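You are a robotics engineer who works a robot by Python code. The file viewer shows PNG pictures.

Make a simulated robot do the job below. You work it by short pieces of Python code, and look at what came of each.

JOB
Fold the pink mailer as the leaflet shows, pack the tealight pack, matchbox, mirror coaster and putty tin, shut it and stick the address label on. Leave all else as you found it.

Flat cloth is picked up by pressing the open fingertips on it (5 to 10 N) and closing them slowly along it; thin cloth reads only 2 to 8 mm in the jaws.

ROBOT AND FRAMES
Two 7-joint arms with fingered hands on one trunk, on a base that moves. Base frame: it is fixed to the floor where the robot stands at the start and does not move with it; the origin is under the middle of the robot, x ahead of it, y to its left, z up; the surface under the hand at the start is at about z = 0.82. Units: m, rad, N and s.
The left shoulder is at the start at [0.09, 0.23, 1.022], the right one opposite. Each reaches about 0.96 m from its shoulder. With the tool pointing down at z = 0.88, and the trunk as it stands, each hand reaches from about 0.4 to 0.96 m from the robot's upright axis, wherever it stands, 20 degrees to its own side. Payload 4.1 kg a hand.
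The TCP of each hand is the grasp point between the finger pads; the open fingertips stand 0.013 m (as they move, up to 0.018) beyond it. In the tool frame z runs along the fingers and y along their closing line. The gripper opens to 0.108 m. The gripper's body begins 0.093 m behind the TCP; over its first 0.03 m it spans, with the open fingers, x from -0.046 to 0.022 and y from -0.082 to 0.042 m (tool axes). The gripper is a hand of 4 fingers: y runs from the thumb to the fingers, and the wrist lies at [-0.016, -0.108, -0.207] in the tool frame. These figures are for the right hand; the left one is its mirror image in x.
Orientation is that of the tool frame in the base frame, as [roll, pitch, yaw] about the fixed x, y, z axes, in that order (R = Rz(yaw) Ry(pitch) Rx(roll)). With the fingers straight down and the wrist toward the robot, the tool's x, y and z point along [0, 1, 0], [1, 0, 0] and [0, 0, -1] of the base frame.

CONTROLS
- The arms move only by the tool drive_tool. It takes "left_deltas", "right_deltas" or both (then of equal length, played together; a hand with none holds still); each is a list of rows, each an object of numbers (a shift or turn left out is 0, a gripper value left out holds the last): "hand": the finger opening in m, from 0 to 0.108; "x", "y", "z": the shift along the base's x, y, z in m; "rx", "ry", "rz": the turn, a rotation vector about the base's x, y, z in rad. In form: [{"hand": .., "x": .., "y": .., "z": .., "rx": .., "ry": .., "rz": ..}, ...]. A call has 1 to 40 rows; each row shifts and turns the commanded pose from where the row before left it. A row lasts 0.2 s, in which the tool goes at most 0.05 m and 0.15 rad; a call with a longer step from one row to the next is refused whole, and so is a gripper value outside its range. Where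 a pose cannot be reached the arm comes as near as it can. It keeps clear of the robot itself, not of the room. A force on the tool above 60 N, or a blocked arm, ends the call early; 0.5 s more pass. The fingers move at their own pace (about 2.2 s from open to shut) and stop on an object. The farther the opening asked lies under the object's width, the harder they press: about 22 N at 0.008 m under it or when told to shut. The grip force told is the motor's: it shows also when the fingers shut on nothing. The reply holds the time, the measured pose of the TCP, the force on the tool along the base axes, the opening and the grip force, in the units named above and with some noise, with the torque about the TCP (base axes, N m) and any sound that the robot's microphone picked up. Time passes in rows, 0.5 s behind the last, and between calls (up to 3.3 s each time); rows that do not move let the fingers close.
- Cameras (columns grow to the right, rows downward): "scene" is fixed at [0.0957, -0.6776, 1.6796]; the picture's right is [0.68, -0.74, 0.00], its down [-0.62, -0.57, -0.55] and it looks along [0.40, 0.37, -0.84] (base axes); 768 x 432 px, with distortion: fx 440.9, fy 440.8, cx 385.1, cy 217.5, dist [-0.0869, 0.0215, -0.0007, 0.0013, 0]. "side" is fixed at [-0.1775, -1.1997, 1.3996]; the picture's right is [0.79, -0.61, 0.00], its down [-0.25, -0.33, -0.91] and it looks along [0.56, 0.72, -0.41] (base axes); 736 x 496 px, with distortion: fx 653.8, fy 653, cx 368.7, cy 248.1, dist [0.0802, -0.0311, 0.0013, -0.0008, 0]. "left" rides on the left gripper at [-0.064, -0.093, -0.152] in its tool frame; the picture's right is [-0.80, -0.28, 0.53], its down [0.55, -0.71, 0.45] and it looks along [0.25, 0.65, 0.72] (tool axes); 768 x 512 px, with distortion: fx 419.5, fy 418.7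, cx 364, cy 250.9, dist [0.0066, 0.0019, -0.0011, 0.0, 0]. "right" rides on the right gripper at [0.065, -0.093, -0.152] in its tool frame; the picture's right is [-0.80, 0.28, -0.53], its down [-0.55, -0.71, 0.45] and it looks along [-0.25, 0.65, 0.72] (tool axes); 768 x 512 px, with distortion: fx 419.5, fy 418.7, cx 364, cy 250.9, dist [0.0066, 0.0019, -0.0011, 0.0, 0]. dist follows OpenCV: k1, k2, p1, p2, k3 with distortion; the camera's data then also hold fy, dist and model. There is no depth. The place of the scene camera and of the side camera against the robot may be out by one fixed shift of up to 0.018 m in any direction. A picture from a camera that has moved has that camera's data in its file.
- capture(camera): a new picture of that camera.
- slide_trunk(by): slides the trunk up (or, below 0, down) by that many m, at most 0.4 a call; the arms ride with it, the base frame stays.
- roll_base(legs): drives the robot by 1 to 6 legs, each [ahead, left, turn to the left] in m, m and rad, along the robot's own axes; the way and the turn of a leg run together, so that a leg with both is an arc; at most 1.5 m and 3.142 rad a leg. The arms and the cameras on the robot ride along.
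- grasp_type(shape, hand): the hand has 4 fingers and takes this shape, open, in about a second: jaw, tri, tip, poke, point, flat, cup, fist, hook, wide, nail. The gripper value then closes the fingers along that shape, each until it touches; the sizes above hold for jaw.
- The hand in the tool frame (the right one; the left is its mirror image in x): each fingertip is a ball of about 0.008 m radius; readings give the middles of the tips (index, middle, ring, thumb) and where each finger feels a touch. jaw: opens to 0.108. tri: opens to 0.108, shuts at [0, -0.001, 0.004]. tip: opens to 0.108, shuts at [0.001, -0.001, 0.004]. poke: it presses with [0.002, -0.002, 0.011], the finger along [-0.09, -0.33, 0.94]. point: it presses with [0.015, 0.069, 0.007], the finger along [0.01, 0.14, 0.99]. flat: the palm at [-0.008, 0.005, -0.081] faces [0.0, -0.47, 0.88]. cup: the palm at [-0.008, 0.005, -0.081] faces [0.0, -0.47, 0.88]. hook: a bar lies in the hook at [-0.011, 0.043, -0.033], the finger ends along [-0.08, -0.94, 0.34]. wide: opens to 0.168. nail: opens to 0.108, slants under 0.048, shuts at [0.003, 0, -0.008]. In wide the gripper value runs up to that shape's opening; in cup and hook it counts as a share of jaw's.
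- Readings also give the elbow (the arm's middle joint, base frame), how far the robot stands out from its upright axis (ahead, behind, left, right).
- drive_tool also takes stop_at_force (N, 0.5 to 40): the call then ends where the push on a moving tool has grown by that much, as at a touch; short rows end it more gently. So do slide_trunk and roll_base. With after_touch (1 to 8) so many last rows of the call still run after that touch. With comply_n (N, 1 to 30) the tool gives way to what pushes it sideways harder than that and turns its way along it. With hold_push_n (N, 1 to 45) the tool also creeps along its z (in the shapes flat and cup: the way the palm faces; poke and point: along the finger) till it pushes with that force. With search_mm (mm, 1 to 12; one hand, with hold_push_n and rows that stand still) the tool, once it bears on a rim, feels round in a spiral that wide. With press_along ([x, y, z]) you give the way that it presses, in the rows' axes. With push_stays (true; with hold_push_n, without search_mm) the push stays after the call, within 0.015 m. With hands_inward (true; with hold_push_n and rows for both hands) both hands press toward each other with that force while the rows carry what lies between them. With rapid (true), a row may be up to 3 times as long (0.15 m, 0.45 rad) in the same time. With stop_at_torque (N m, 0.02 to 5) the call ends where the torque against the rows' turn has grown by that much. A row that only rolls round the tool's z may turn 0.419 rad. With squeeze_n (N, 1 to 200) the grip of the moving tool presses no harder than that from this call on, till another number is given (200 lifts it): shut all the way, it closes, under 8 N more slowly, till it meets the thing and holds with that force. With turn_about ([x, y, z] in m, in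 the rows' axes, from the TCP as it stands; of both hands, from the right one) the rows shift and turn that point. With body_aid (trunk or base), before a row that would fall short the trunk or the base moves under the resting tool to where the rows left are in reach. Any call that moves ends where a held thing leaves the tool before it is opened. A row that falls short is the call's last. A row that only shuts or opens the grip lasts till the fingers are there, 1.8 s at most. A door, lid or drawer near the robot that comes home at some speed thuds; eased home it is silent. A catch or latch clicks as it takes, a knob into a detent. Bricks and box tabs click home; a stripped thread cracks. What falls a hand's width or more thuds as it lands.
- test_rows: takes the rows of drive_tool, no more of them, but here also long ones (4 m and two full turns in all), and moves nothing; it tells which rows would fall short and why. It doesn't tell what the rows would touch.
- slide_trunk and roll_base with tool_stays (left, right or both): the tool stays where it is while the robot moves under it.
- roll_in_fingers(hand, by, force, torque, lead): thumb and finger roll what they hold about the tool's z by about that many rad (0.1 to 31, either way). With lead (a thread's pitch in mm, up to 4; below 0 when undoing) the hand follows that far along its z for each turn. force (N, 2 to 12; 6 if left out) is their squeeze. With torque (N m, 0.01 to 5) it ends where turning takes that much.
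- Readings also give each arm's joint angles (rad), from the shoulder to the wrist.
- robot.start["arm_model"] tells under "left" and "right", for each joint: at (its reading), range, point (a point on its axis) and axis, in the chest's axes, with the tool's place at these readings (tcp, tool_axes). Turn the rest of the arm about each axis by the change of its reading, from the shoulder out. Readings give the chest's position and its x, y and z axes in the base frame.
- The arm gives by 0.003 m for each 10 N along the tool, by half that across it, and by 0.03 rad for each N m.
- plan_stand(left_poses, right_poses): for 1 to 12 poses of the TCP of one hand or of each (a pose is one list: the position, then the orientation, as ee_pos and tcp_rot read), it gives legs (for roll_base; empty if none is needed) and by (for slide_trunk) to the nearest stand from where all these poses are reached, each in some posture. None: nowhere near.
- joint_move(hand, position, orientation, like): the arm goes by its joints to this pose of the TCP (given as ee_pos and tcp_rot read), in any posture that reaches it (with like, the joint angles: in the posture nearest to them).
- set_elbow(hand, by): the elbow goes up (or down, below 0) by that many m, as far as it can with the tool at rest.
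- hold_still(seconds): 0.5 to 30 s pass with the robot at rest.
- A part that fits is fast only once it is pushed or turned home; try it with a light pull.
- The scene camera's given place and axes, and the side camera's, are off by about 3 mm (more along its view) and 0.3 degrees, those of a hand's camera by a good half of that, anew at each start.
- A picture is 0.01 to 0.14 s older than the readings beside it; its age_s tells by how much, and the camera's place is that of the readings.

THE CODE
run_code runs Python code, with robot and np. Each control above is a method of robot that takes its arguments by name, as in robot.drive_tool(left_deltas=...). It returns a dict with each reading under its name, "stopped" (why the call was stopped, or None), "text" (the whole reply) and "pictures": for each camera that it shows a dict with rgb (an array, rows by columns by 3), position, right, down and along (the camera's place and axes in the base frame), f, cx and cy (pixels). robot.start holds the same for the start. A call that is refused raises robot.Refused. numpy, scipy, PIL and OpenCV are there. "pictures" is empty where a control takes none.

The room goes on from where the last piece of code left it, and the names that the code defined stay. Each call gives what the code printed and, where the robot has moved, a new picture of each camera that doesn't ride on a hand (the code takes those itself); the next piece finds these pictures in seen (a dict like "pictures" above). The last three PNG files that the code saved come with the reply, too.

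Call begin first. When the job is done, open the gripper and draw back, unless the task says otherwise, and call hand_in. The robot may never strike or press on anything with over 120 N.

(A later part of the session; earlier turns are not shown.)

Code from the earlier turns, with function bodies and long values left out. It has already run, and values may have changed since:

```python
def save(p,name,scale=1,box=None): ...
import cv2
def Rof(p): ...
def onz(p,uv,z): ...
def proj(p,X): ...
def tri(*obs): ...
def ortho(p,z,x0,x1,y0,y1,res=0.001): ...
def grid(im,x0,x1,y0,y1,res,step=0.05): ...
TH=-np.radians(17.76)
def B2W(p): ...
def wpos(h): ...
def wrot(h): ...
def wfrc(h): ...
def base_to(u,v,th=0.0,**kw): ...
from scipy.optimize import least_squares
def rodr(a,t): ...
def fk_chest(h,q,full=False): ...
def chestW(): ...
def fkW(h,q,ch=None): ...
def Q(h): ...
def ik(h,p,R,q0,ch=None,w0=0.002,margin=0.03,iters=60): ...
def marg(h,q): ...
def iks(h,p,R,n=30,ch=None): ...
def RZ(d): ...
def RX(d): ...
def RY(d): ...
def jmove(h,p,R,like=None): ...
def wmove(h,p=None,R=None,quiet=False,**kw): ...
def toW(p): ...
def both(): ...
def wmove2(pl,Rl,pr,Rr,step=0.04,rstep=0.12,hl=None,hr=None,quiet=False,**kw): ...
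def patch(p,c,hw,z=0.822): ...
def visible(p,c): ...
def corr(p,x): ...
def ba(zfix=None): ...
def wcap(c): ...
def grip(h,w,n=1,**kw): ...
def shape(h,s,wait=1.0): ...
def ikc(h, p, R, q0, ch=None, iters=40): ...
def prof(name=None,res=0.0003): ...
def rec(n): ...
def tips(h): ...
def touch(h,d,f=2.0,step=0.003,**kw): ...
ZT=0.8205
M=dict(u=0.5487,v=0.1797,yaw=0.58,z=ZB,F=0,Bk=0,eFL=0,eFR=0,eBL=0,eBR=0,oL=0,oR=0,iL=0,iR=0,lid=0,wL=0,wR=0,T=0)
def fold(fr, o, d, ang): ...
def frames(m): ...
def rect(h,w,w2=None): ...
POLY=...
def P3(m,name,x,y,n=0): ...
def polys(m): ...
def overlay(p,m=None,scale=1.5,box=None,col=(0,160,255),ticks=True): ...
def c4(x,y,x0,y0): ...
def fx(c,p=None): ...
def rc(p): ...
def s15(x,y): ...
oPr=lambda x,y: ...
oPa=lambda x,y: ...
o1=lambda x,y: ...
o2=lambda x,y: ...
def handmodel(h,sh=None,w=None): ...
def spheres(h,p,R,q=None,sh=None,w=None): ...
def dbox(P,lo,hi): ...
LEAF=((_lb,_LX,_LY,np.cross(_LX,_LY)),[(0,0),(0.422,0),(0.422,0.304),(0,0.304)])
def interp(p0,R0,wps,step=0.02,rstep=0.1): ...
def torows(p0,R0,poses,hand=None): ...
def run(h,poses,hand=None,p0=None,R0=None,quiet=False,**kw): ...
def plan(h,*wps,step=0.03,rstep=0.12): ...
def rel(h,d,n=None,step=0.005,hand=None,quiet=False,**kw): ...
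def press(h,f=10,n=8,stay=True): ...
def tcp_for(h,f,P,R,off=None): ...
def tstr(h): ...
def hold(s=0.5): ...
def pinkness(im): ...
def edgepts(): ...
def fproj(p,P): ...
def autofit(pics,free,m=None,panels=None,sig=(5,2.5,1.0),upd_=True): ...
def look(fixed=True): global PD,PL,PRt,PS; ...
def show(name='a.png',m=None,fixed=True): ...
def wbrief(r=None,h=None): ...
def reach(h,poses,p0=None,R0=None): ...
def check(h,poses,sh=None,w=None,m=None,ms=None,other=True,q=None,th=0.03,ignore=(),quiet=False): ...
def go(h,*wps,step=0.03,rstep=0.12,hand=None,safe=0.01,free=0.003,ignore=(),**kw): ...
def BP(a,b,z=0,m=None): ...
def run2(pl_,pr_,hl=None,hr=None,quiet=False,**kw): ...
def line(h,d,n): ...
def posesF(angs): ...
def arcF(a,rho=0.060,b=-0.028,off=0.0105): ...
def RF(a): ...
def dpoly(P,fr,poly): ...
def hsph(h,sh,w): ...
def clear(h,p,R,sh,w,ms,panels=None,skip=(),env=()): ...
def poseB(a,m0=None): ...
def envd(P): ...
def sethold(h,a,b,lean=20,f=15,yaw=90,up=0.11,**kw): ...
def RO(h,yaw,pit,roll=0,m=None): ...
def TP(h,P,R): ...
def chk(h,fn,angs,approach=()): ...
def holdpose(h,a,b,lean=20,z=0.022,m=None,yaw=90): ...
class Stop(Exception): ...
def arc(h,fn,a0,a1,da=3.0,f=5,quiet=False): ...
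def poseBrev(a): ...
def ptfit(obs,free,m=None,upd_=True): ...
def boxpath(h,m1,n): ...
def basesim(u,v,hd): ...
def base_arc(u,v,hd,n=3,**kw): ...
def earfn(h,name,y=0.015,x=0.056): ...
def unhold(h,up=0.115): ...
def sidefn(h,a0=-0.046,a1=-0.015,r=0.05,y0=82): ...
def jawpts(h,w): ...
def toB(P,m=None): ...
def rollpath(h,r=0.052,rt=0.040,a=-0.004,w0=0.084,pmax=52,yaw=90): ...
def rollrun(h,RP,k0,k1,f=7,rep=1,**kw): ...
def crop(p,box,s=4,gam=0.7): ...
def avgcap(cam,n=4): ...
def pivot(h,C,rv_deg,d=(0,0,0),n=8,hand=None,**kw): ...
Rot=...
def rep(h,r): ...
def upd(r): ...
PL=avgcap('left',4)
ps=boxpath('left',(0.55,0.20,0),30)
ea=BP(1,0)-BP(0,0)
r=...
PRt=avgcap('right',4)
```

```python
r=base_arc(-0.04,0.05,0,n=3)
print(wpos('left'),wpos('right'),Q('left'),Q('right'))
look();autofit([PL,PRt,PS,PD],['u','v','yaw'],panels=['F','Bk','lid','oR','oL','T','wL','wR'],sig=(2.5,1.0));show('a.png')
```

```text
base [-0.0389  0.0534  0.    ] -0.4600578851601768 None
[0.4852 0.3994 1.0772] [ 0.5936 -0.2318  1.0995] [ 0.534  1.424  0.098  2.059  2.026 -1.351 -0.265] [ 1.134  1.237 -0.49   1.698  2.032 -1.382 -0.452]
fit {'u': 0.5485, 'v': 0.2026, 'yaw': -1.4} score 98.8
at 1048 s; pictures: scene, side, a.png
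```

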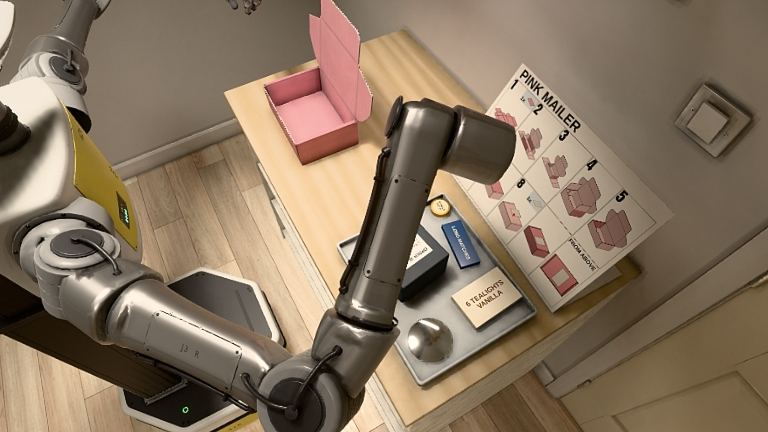

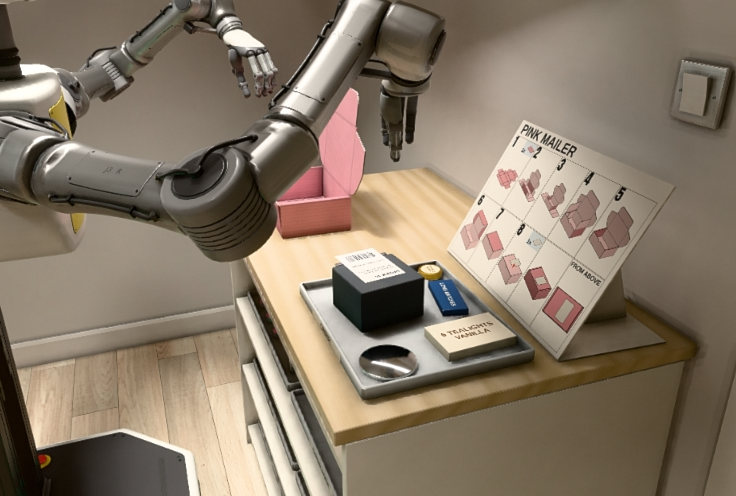

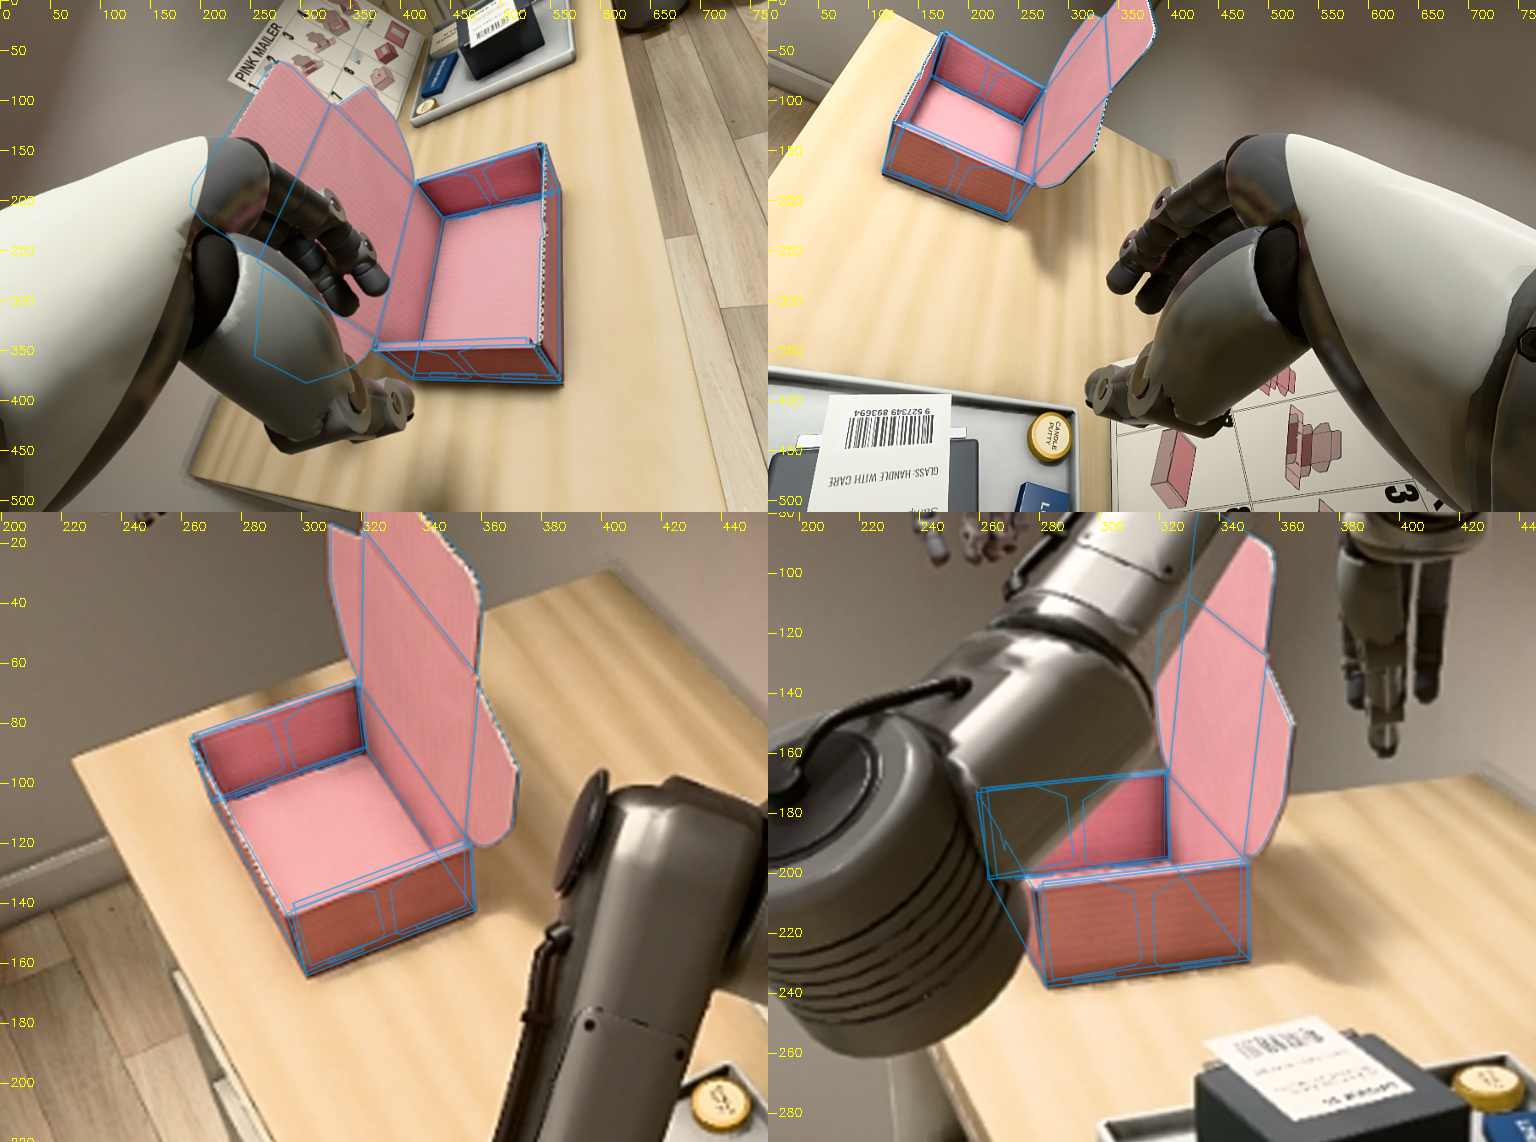

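```python
def RW(h,yaw,pit=0,roll=0): return RO(h,yaw,pit,roll,m=dict(M,yaw=0))
def viewpose(h,T,R,px=(200,330),d=0.3):
    s=1 if h=='right' else -1
    cam=np.array([0.065*s,-0.093,-0.152]);rt=np.array([-0.80,0.28*s,-0.53*s]);dn=np.array([-0.55*s,-0.71,0.45]);al=np.array([-0.25*s,0.65,0.72])
    v=al+rt*(px[0]-364)/419.5+dn*(px[1]-251)/418.7;v/=np.linalg.norm(v)
    return np.array(T)-R.apply(cam+v*d),R
V=[]
for T,yaw,pit in[((0.62,-0.41,0.83),35,-5),((0.67,-0.27,0.83),30,-12),((0.58,-0.43,0.83),85,-5)]:
    p,R=viewpose('right',T,RW('right',yaw,pit),d=0.36);print(p)
    try:
        go('right',(p,R),safe=0.03);hold(0.5);V.append(avgcap('right',2))
    except Exception as e: print(e)
save(np.vstack([np.hstack([v['rgb'] for v in V[:2]]),np.hstack([v['rgb'] for v in (V[2:]+V)[:2]])]),'a.png')
```

```text
[ 0.629  -0.4666  1.0147]
'function' object has no attribute 'inv'
[ 0.6937 -0.3158  1.0164]
'function' object has no attribute 'inv'
[ 0.6291 -0.4595  1.0147]
'function' object has no attribute 'inv'
Traceback (most recent call last):
  File "code117", line 13, in <module>
    save(np.vstack([np.hstack([v['rgb'] for v in V[:2]]),np.hstack([v['rgb'] for v in (V[2:]+V)[:2]])]),'a.png')
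                    ~~~~~~~~~^^^^^^^^^^^^^^^^^^^^^^^^^^^
ValueError: need at least one array to concatenate
at 1048 s; pictures: none, as the robot has not moved
```

```python
RH=RW
RW=Rot.from_euler('z',TH)
print(wpos('left'),wpos('right'))
assert np.linalg.norm(wpos('right')-[0.5936,-0.2318,1.0995])<0.003
V=[]
for T,yaw,pit in[((0.59,-0.41,0.83),35,-5),((0.64,-0.27,0.83),30,-10),((0.56,-0.43,0.83),85,-5)]:
    p,R=viewpose('right',T,RH('right',yaw,pit),d=0.36);print(p)
    try:
        go('right',(p,R),safe=0.03);hold(0.5);V.append(avgcap('right',2))
    except Exception as e: print(e)
save(np.vstack([np.hstack([v['rgb'] for v in V[:2]]),np.hstack([v['rgb'] for v in (V[2:]+V)[:2]])]),'a.png')
```

```text
[0.4852 0.3994 1.0772] [ 0.5936 -0.2318  1.0995]
[ 0.599  -0.4666  1.0147]
  chk right n 9 jm 0.63  
R p [ 0.5994 -0.4681  1.0146] y [ 0.81  0.57 -0.09] z [-0.07 -0.05 -1.  ] F [ 0.5 -0.  -0.2] w 0.0345 q [ 0.98  1.46 -0.61  1.52  1.78 -1.35 -0.31] touch []
[ 0.658  -0.319   1.0162]
  chk right n 6 jm 0.57  
R p [ 0.6568 -0.317   1.0144] y [ 0.86  0.48 -0.17] z [-0.15 -0.08 -0.98] F [0.1 0.1 0.3] w 0.0345 q [ 1.19  1.2  -0.76  1.61  1.53 -1.43  0.13] touch []
[ 0.6091 -0.4595  1.0147]
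  chk right n 9 jm 0.15  
R p [ 0.6114 -0.4591  1.0147] y [ 0.08  0.99 -0.08] z [-0.01 -0.08 -1.  ] F [ 0.3 -0.2 -0.6] w 0.0345 q [ 1.18  1.19 -0.59  1.05  1.89 -1.86 -1.24] touch []
at 1057 s; pictures: scene, side, a.png
```

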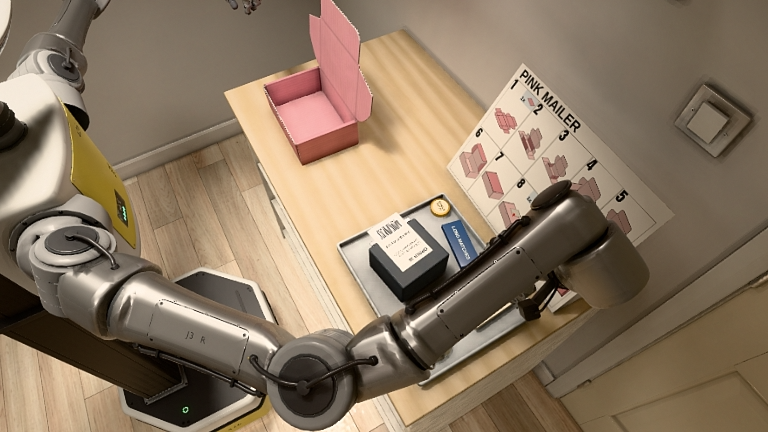

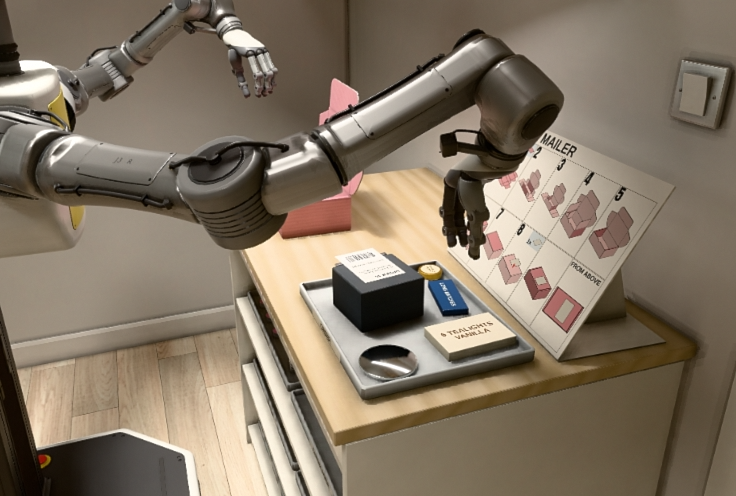

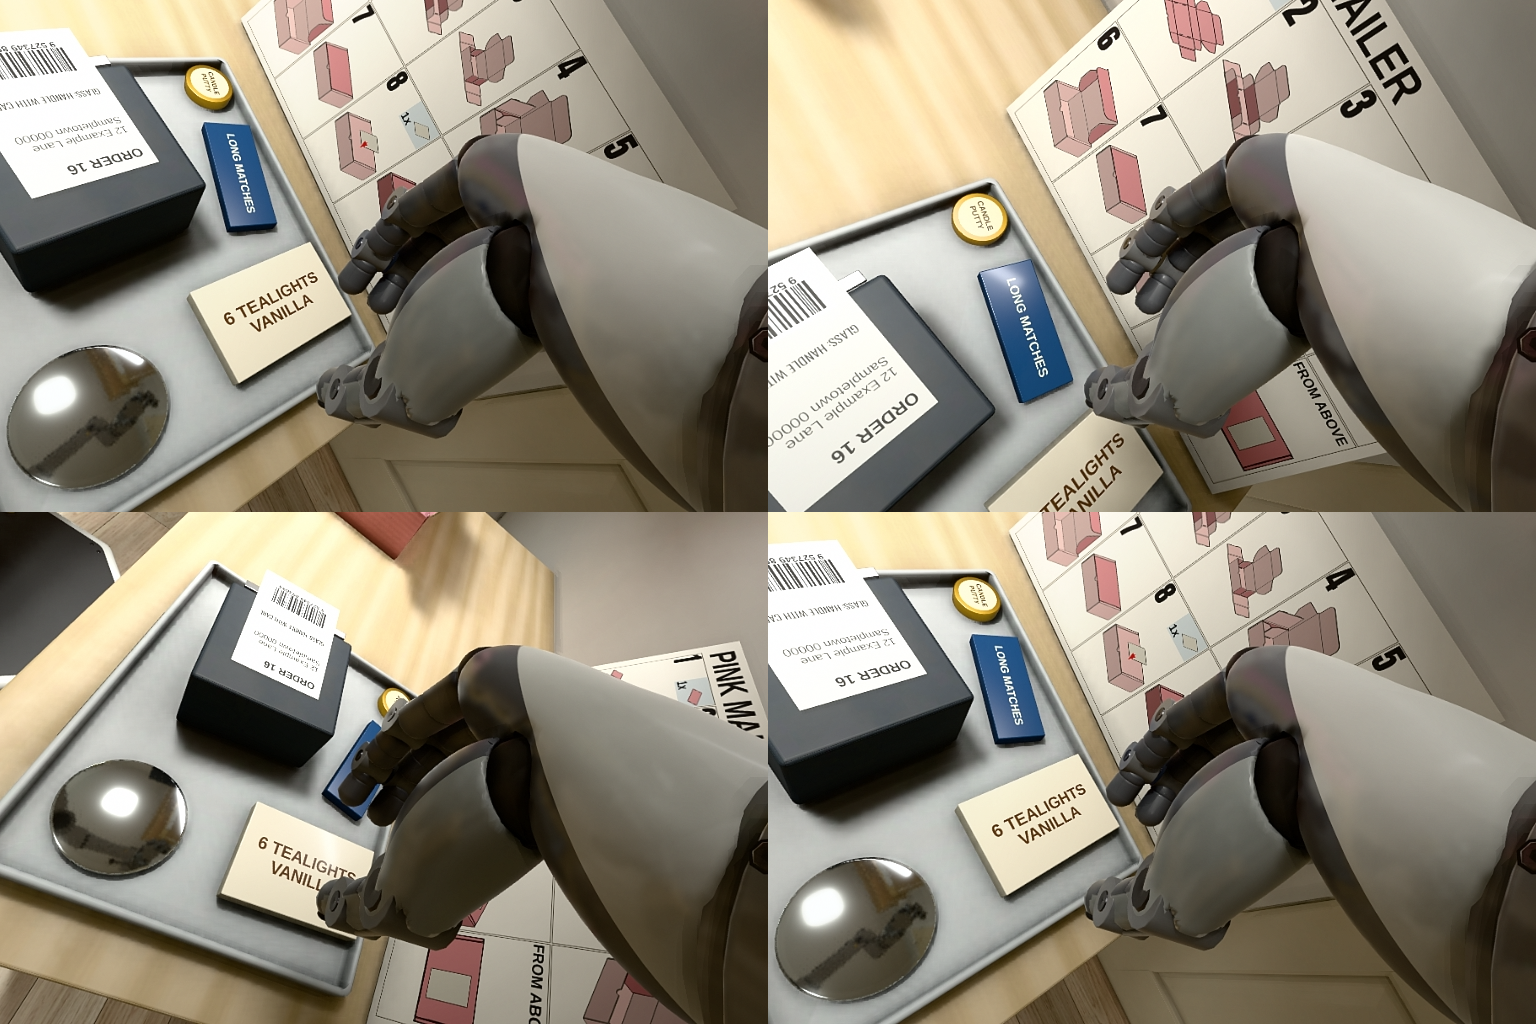

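```python
def gridcrop(p,box,s=4,gam=1.0,st=20):
    im=crop(p,box,s,gam).copy()
    for x in range((box[0]//st+1)*st,box[2],st):
        X=int((x-box[0]+.5)*s);cv2.line(im,(X,0),(X,10),(255,0,0),1);cv2.putText(im,str(x),(X+2,20),0,0.4,(255,0,0),1)
        for y in range((box[1]//st+1)*st,box[3],st): cv2.circle(im,(X,int((y-box[1]+.5)*s)),1,(255,0,0),-1)
    for y in range((box[1]//st+1)*st,box[3],st):
        Y=int((y-box[1]+.5)*s);cv2.line(im,(0,Y),(10,Y),(255,0,0),1);cv2.putText(im,str(y),(12,Y+4),0,0.4,(255,0,0),1)
    return im
save(gridcrop(V[0],(0,40,390,500),3),'a.png')
save(gridcrop(V[2],(0,40,400,500),3),'b.png')
save(gridcrop(V[1],(60,160,400,512),3),'c.png')
```

```text
at 1057 s; pictures: a.png, b.png, c.png
```

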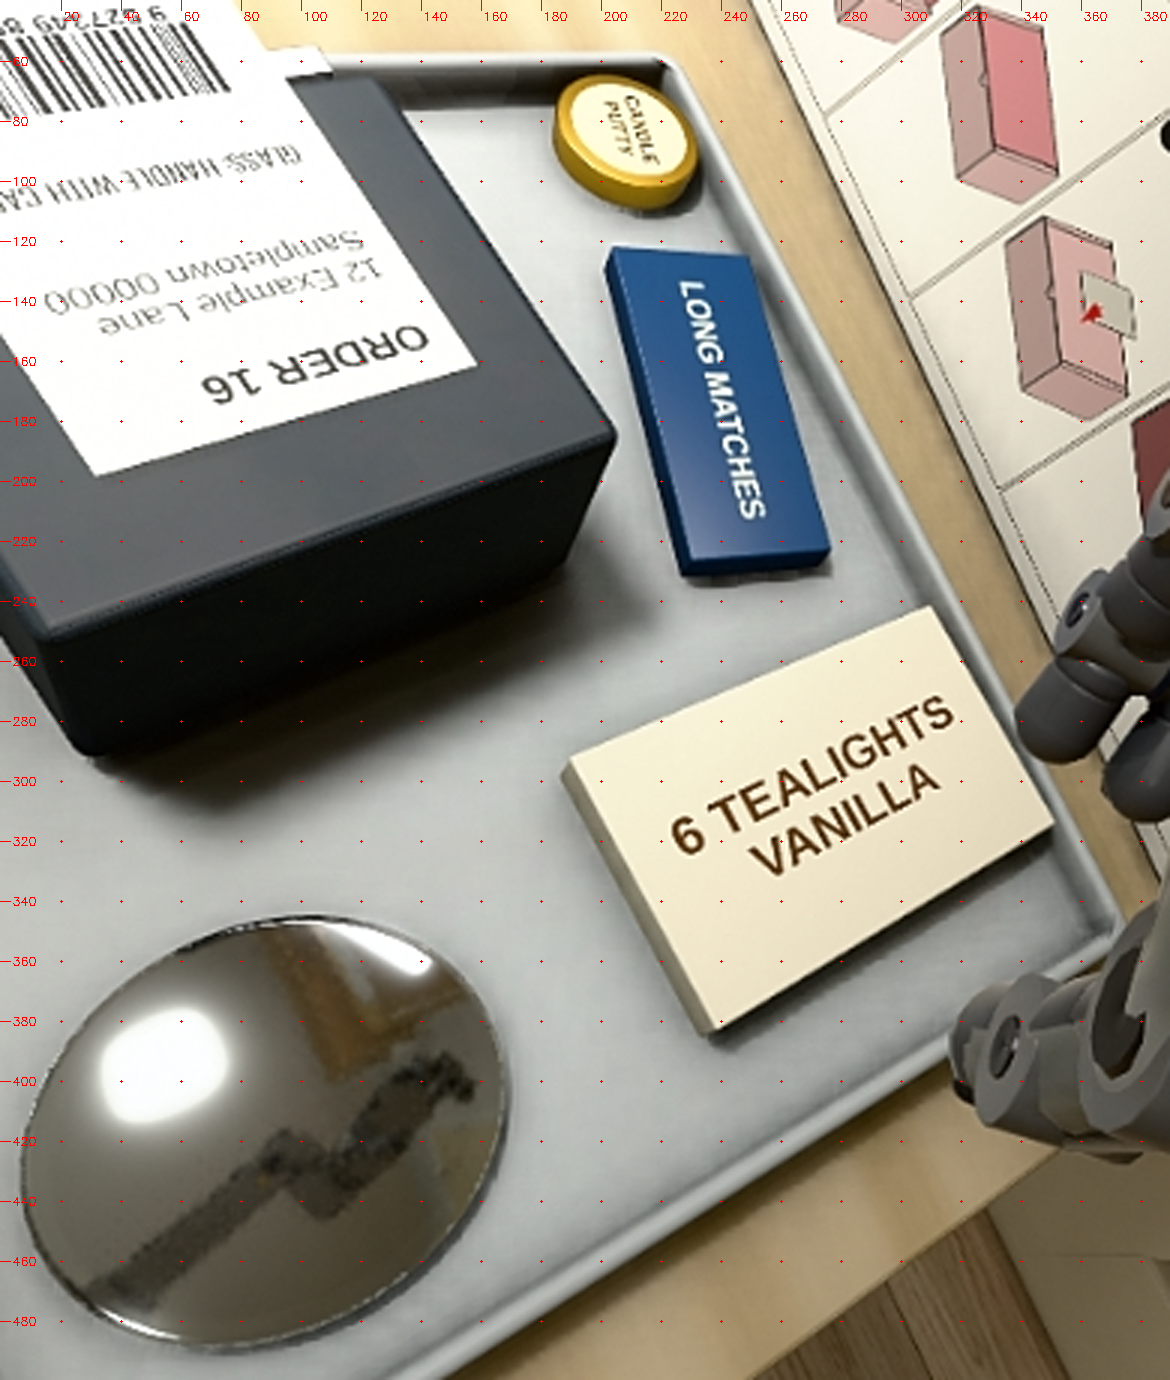

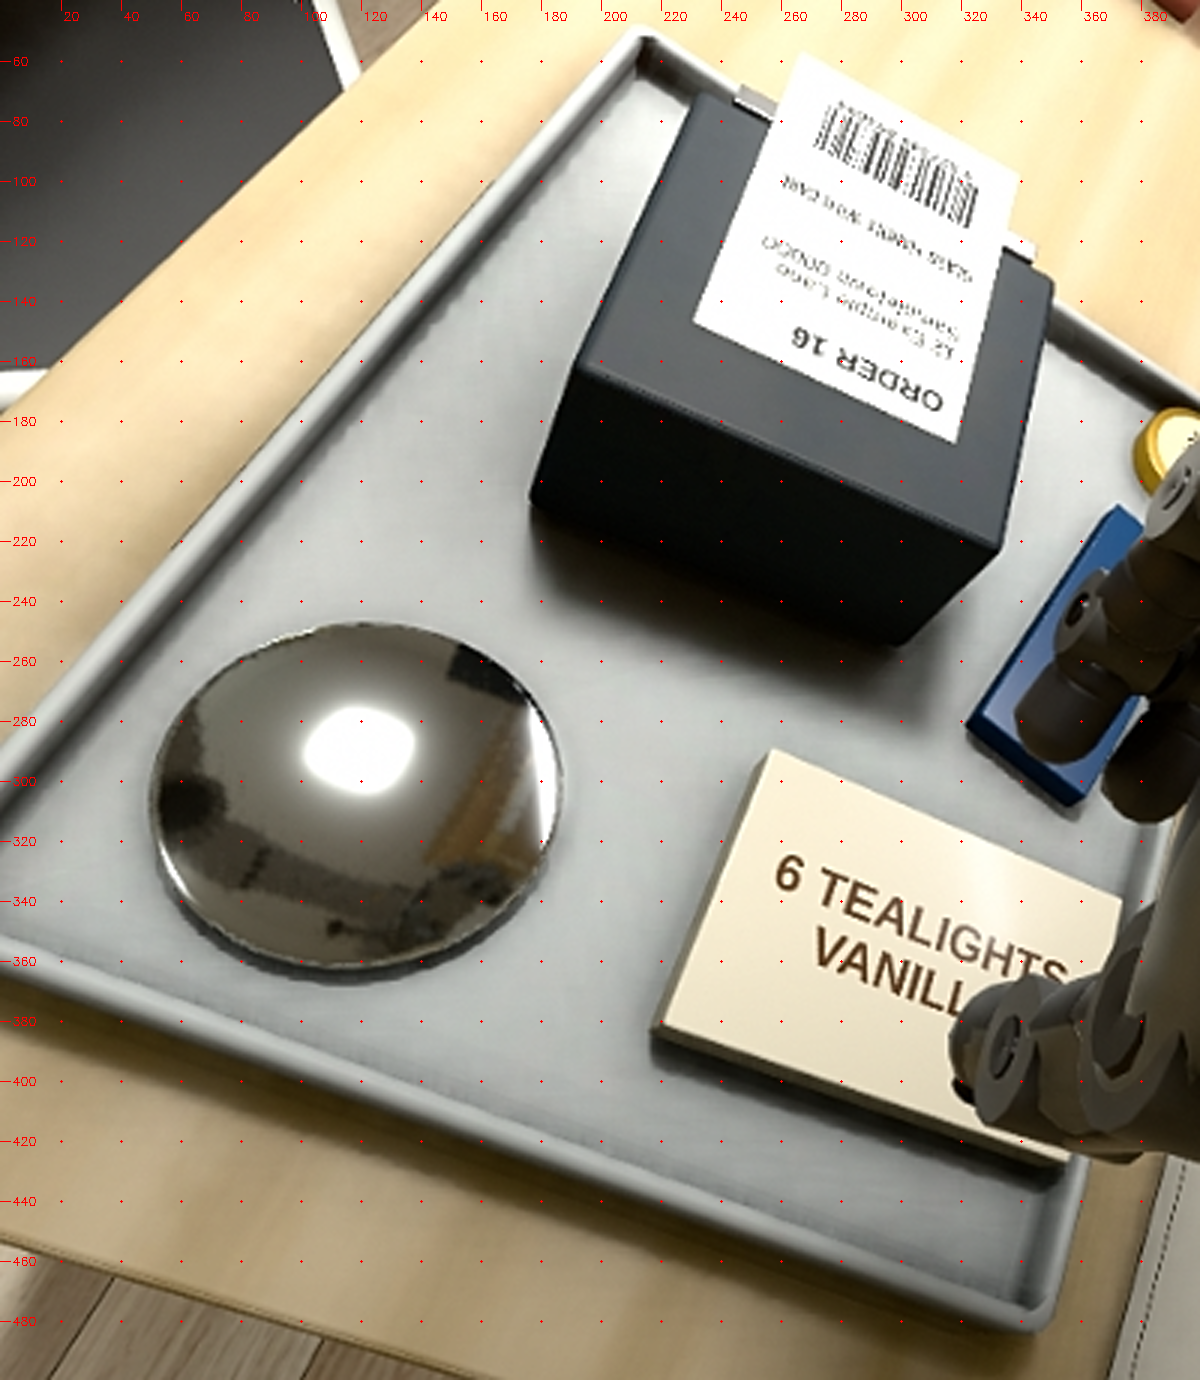

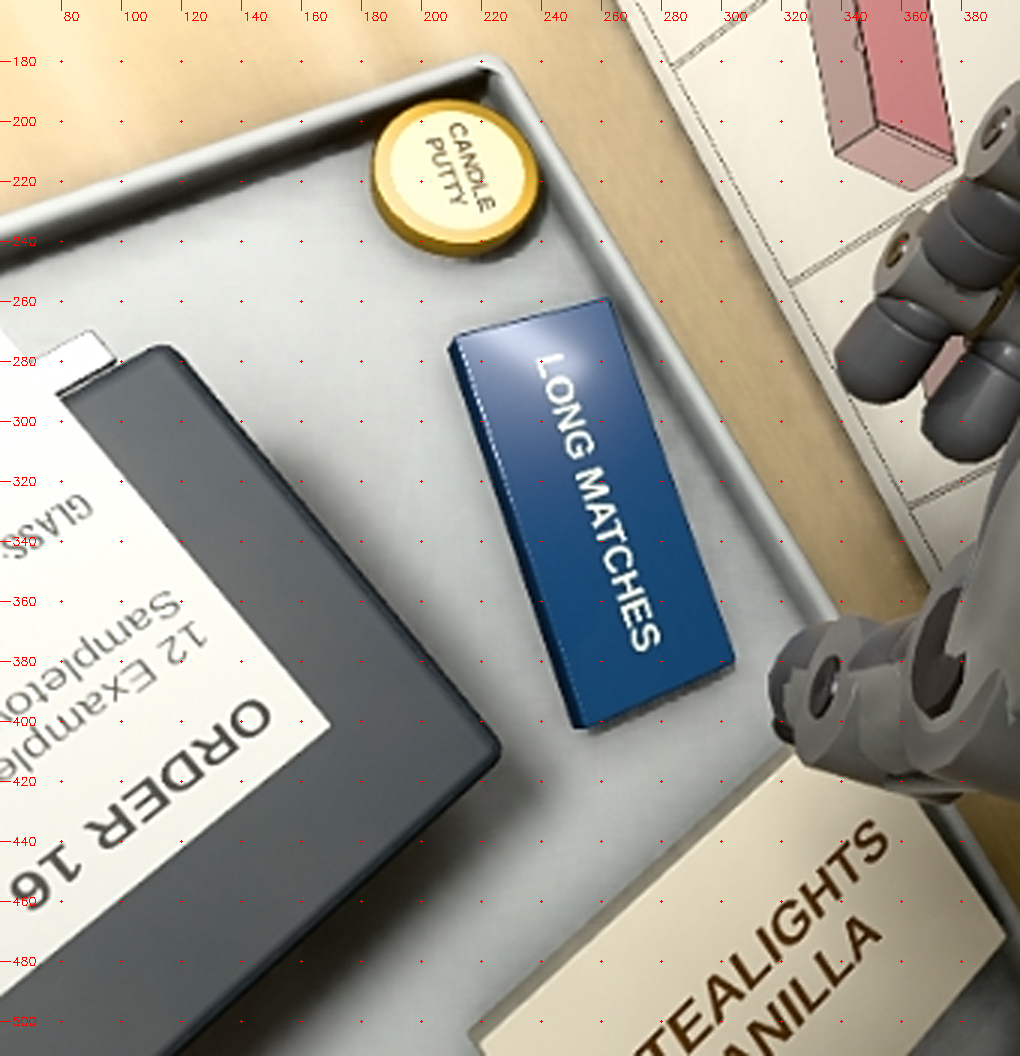

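```python
A0=lambda x,y:(V[0],((x+.5)/3-.5,(y+.5)/3-.5+40))
B0=lambda x,y:(V[2],((x+.5)/3-.5,(y+.5)/3-.5+40))
C0=lambda x,y:(V[1],((x+.5)/3-.5+60,(y+.5)/3-.5+160))
D={'tea near-left':[A0(569,759),B0(771,749),C0(472,1034)],'tea near-right':[A0(717,1030),B0(664,1026)],'tea far-left':[A0(931,606),B0(1121,900)],'tea far-right':[A0(1053,825),C0(1006,937)],
'match near-left':[A0(611,247),B0(1118,505),C0(455,334)],'match far-left':[A0(749,256),C0(607,298)],'match near-right':[A0(689,560),C0(584,728),B0(975,717)],'match far-right':[A0(830,549),C0(735,664),B0(1084,795)],
'tin':[A0(631,127),C0(457,170)],'lab end near':[A0(96,476),B0(693,321)],'lab end far':[A0(476,365),B0(957,443),C0(330,725)],'disp far right top':[A0(614,436),B0(1001,549),C0(500,752)],'disp near right top':[A0(42,637),B0(577,366)],'disp far-left top':[A0(389,82),B0(1053,283),C0(170,346)],
'tray far-left rim':[A0(672,58),C0(497,60)],'tray far-right':[A0(1120,930),B0(1047,1320)],'disp near right bottom':[A0(88,755),B0(531,501)]}
for k_,o in D.items(): X,e=tri(*o);print(k_,X.round(4),e)
# mirror rim
eA=[A0(*p) for p in[(310,916),(200,937),(100,1003),(40,1090),(21,1180),(60,1290),(130,1332),(220,1347),(350,1312),(450,1225),(504,1095),(480,1000),(410,935)]]
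eB=[B0(*p) for p in[(360,622),(250,643),(180,704),(150,795),(175,880),(240,942),(340,969),(450,942),(530,875),(563,785),(535,700),(460,641)]]
def fr_(x): return [np.hypot(*(onz(p,uv,x[2])[:2]-x[:2]))-x[3] for p,uv in eA+eB]
s=least_squares(fr_,[0.507,-0.442,0.83,0.045]);print(s.x.round(4),np.round(s.fun,4))
for p,uv in [A0(560,775),A0(708,1036),B0(651,1036),A0(682,574),C0(575,727),B0(966,725),B0(1074,806)]: print([onz(p,uv,z).round(4) for z in(0.823,0.826)])
save(np.hstack([crop(PD,(340,310,460,400),6,1.0),crop(seen['side'],(410,255,540,345),6,1.0)]),'a.png')
```

```text
tea near-left [ 0.5906 -0.385   0.8374] [0.0011, 0.0005, 0.0014]
tea near-right [ 0.5965 -0.4663  0.84  ] [0.0002, 0.0002]
tea far-left [ 0.7092 -0.3796  0.8439] [0.0002, 0.0002]
tea far-right [ 0.7143 -0.4586  0.8411] [0.0005, 0.0005]
match near-left [ 0.6674 -0.2334  0.8369] [0.0003, 0.0004, 0.0006]
match far-left [ 0.7097 -0.2433  0.8392] [0.0009, 0.0009]
match near-right [ 0.6453 -0.3415  0.836 ] [0.0011, 0.0007, 0.0008]
match far-right [ 0.6874 -0.3507  0.8401] [0.0005, 0.001, 0.0005]
tin [ 0.6894 -0.1927  0.8424] [0.001, 0.001]
lab end near [ 0.5157 -0.3166  0.902 ] [0.0, 0.0]
lab end far [ 0.5908 -0.3046  0.9019] [0.0002, 0.0009, 0.0009]
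disp far right top [ 0.6148 -0.3276  0.8998] [0.0003, 0.0011, 0.0008]
disp near right top [ 0.4991 -0.3448  0.8982] [0.0001, 0.0001]
disp far-left top [ 0.5997 -0.2236  0.9001] [0.0019, 0.0009, 0.0012]
tray far-left rim [ 0.7156 -0.1665  0.8436] [0.0005, 0.0005]
tray far-right [ 0.7225 -0.4972  0.8383] [0.001, 0.001]
disp near right bottom [ 0.4995 -0.3454  0.8281] [0.0, 0.0]
[ 0.5074 -0.439   0.8328  0.0439] [-0.0002  0.0002 -0.0001 -0.0004 -0.0004  0.0003 -0.0002 -0.      0.     -0.0007  0.0001  0.      0.0005 -0.0004  0.0012  0.0004 -0.0004 -0.0006  0.0003
  0.0009  0.     -0.0005  0.0001 -0.     -0.0003]
[array([ 0.5917, -0.3858,  0.823 ]), array([ 0.5909, -0.3864,  0.826 ])]
[array([ 0.5986, -0.4668,  0.823 ]), array([ 0.5977, -0.4668,  0.826 ])]
[array([ 0.5974, -0.466 ,  0.823 ]), array([ 0.597 , -0.4666,  0.826 ])]
[array([ 0.6479, -0.3396,  0.823 ]), array([ 0.6466, -0.3406,  0.826 ])]
[array([ 0.6457, -0.3415,  0.823 ]), array([ 0.6451, -0.3412,  0.826 ])]
[array([ 0.6472, -0.3393,  0.823 ]), array([ 0.6464, -0.341 ,  0.826 ])]
[array([ 0.6929, -0.3469,  0.823 ]), array([ 0.6916, -0.3485,  0.826 ])]
at 1057 s; pictures: a.png
```

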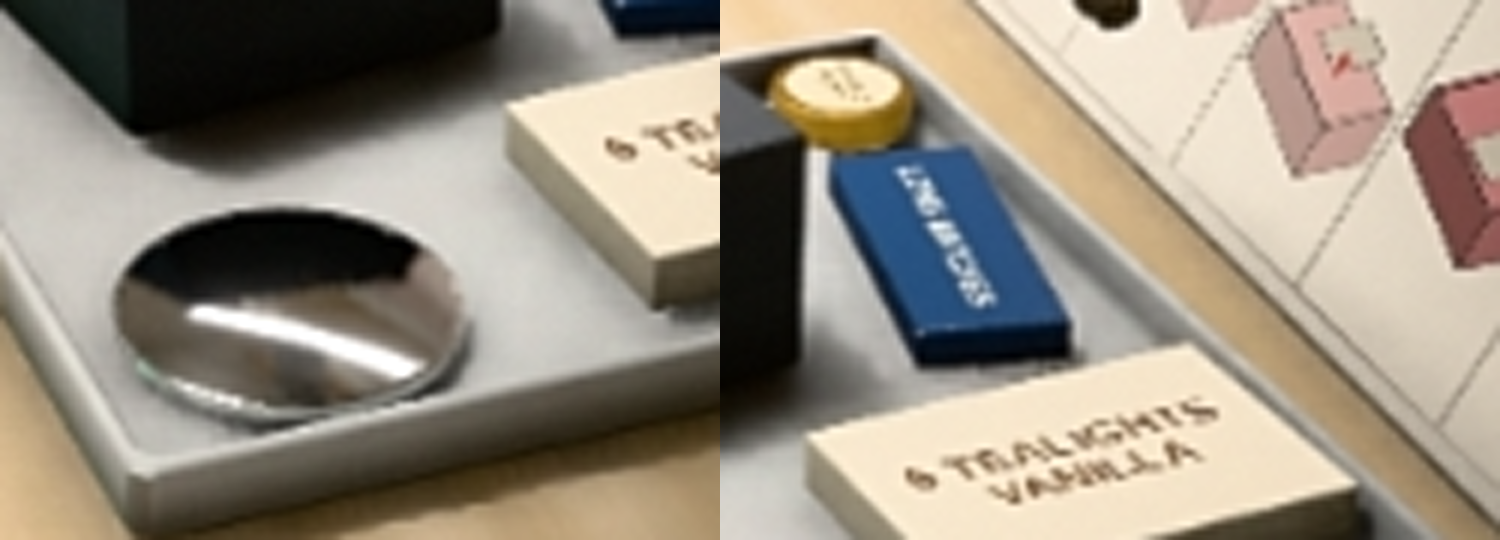

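```python
go('left',(np.array([0.47,0.52,1.08]),RH('left',85,10)))
go('right',(np.array([0.54,-0.33,1.06]),RH('right',70,0)))
basesim(-0.03,-0.10,8)
r=base_arc(-0.03,-0.10,8,n=2)
print(wpos('left'),wpos('right'))
save(grid(ortho(V[1],0.841,0.60,0.76,-0.38,-0.14,0.00025),0.60,0.76,-0.38,-0.14,0.00025,0.01),'a.png')
```

```text
chk left n 4 jm 0.16  
L p [0.4679 0.5196 1.0798] y [ 0.08 -0.98  0.18] z [ 0.01 -0.18 -0.98] F [-0.9  0.1  0. ] w 0.0389 q [ 0.63  1.4   0.1   1.59  2.28 -1.83 -0.86] touch []
  chk right n 6 jm 0.21  
R p [ 0.5396 -0.3314  1.0597] y [ 0.34  0.94 -0.  ] z [ 0. -0. -1.] F [-0.2 -0.4  0.1] w 0.0345 q [ 1.01  1.45 -0.5   1.76  2.09 -1.46 -0.59] touch []
left {'box': (0.193, 'ringTIP', 0.14)}
right {'disp': (0.143, 'idxTIP', 0.86)}
base [-0.0306 -0.1006  0.    ] 8.07701326228909 None
[0.4062 0.436  1.0789] [ 0.5986 -0.3973  1.06  ]
at 1062 s; pictures: scene, side, a.png
```

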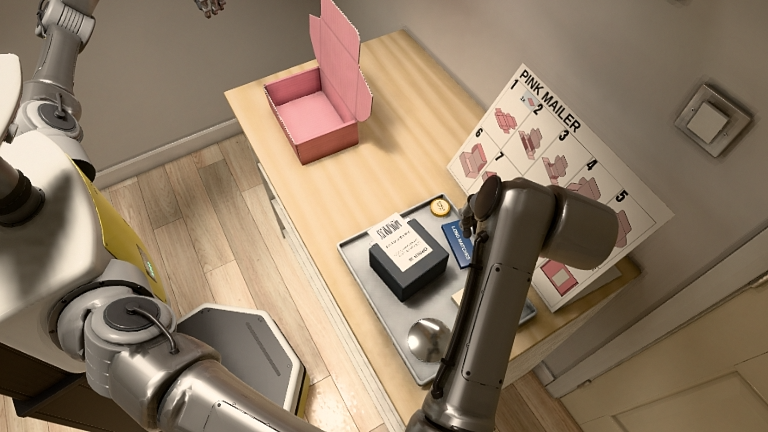

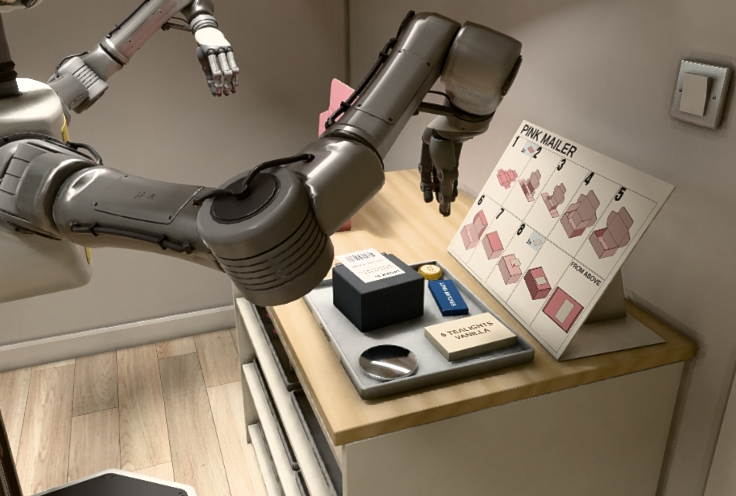

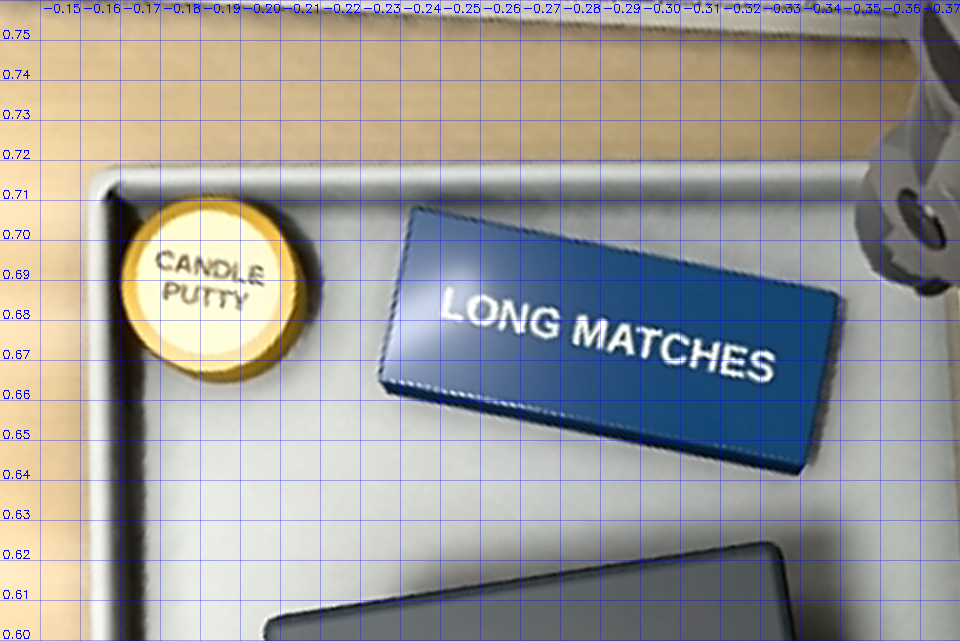

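```python
ZF=0.8245
def obox(P,c,yaw,half,z0,z1):
    y=np.radians(yaw);d=P[:,:2]-c;q=np.stack([d[:,0]*np.cos(y)+d[:,1]*np.sin(y),-d[:,0]*np.sin(y)+d[:,1]*np.cos(y),P[:,2]-(z0+z1)/2],1)
    e=abs(q)-np.array([*half,(z1-z0)/2]);return np.linalg.norm(np.maximum(e,0),axis=1)+np.minimum(e.max(1),0)
def ocyl(P,c,r,z0,z1):
    e=np.stack([np.hypot(*(P[:,:2]-c).T)-r,abs(P[:,2]-(z0+z1)/2)-(z1-z0)/2],1);return np.linalg.norm(np.maximum(e,0),axis=1)+np.minimum(e.max(1),0)
OBJ={'tea':('b',(0.6528,-0.4226),3.5,(0.059,0.040),ZF,0.8415),'match':('b',(0.6775,-0.292),-11.5,(0.0215,0.055),ZF,0.838),'tin':('c',(0.6895,-0.1925),0.022,ZF,0.841),'mirror':('c',(0.5074,-0.439),0.044,ZF,0.832),
 'disp':('b',(0.549,-0.2835),8.6,(0.0605,0.056),ZF,0.9015),'label':('b',(0.544,-0.255),8.8,(0.038,0.057),0.900,0.9035),
 'rimF':('b',(0.7185,-0.33),1.0,(0.0025,0.168),ZT,0.8425),'rimL':('b',(0.575,-0.1662),0.6,(0.144,0.0025),ZT,0.8425),'rimR':('b',(0.578,-0.498),0.8,(0.144,0.0025),ZT,0.8425),'rimN':('b',(0.433,-0.335),1.0,(0.0025,0.168),ZT,0.8425),'floor':('b',(0.576,-0.332),0.8,(0.142,0.165),ZT,ZF)}
def envd(P):
    D={'leaflet':dpoly(P,*LEAF),'wall':np.minimum(0.98-P[:,0],1.11-P[:,1]),'table':dbox(P,(0.381,-0.57,0),(1.0,0.451,ZT))}
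    for k_,o in OBJ.items(): D[k_]=(obox if o[0]=='b' else ocyl)(P,np.array(o[1]),*o[2:])
    return D
def gpose(h,c,z,R,x=-0.007):
    s=1 if h=='right' else -1
    return np.array([c[0],c[1],z])-R.apply([x*s,0,0.004]),R
p,R=gpose('right',(0.6528,-0.4226),0.8355,RH('right',93.5,0))
ps=plan('right',(p+[0,0,0.12],R),(p,R));q,_=check('right',ps,w=0.096);print(reach('right',ps))
pb,Rb=gpose('right',BP(0.010,0.036)[:2],0.8345,RO('right',90,0,0))
ps2=interp(p,R,[(p+[0,0,0.16],R),(pb+[-0.02,-0.2,0.17],Rb),(pb+[0,0,0.12],Rb),(pb,Rb)],step=0.04,rstep=0.12);check('right',ps2,w=0.08,q=q);print(len(ps2))
```

```text
chk right n 8 jm 0.42  floor:3(idxTIP@7) tea:4(idx2@7) table:7(idxTIP@7) rimR:8(thumb2@7) match:10(ringTIP@7) disp:34(idxTIP@5)
True
  chk right n 25 jm 0.36  base:3(idxTIP@24) table:6(idxTIP@24) iL:9(ring1@24) sL:13(ring1@23) lid:16(wrist@24) eBL:17(ring1@24) oL:18(ring1@24) T:23(wrist@23) eFL:25(idxTIP@24) tea:27(idxTIP@0) wR:29(wrist@24) disp:41(idxTIP@0)
25
at 1062 s; pictures: scene, side
```

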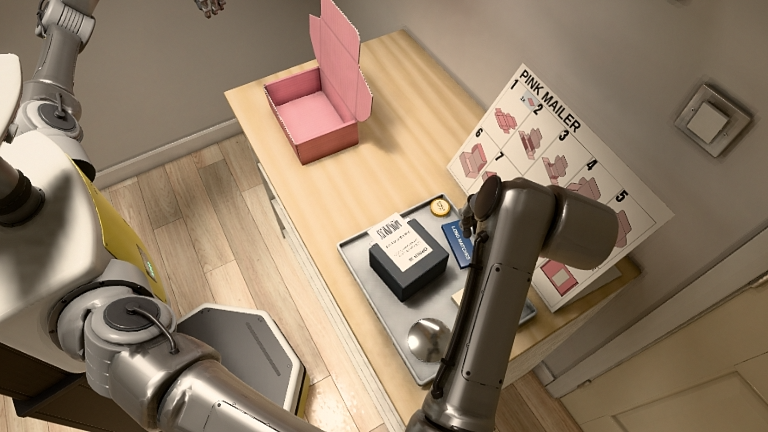

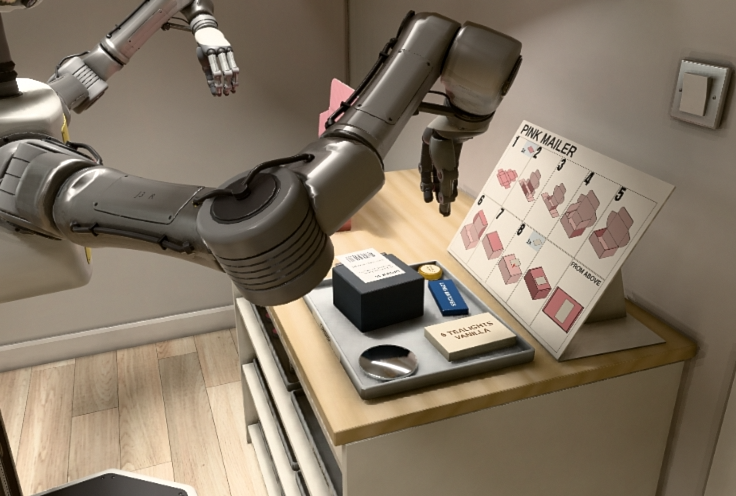

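```python
grip('right',0.098)
go('right',(p+[0,0,0.12],R),(p+[0,0,0.025],R),hand=0.098)
def drawobj(pic,s=1.5):
    im=cv2.resize(pic['rgb'],None,fx=s,fy=s,interpolation=cv2.INTER_CUBIC).copy()
    for k_,o in OBJ.items():
        if k_=='floor':continue
        if o[0]=='b':
            y=np.radians(o[2]);Rm=np.array([[np.cos(y),-np.sin(y)],[np.sin(y),np.cos(y)]]);C=np.array([[1,1],[1,-1],[-1,-1],[-1,1],[1,1]])*o[3]@Rm.T+o[1]
            C=np.vstack([np.linspace(C[i],C[i+1],12) for i in range(4)])
        else: t=np.linspace(0,2*np.pi,40);C=np.stack([np.cos(t),np.sin(t)],1)*o[2]+o[1]
        P=np.c_[C,np.full(len(C),o[-1])];c=(P-pic['position'])@Rof(pic).T;ok=(c[:,2]>0.02)&(np.hypot(c[:,0],c[:,1])<1.6*c[:,2]);uv=(proj(pic,P)+.5)*s-.5
        for i in range(len(P)-1):
            if ok[i] and ok[i+1]: cv2.line(im,tuple(np.round(uv[i]*16).astype(int)),tuple(np.round(uv[i+1]*16).astype(int)),(255,0,0),1,cv2.LINE_AA,4)
    return im
PRt=wcap('right');save(drawobj(PRt),'a.png');print(tips('right'))
```

```text
chk right n 8 jm 0.42  tea:17(idxTIP@7) rimR:17(thumbTIP@7) match:24(midTIP@7) floor:28(idxTIP@7) disp:33(idxTIP@6)
R p [ 0.645  -0.4229  0.8653] y [-0.06  1.    0.  ] z [ 0.  0. -1.] F [-0.6 -0.8  0.3] w 0.0991 q [ 0.81  1.21 -0.58  1.5   1.96 -1.46 -1.1 ] touch []
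[[ 0.6327 -0.3668  0.8614]
 [ 0.6502 -0.3666  0.8615]
 [ 0.6692 -0.3639  0.8658]
 [ 0.6555 -0.4785  0.8614]]
at 1065 s; pictures: scene, side, a.png
```

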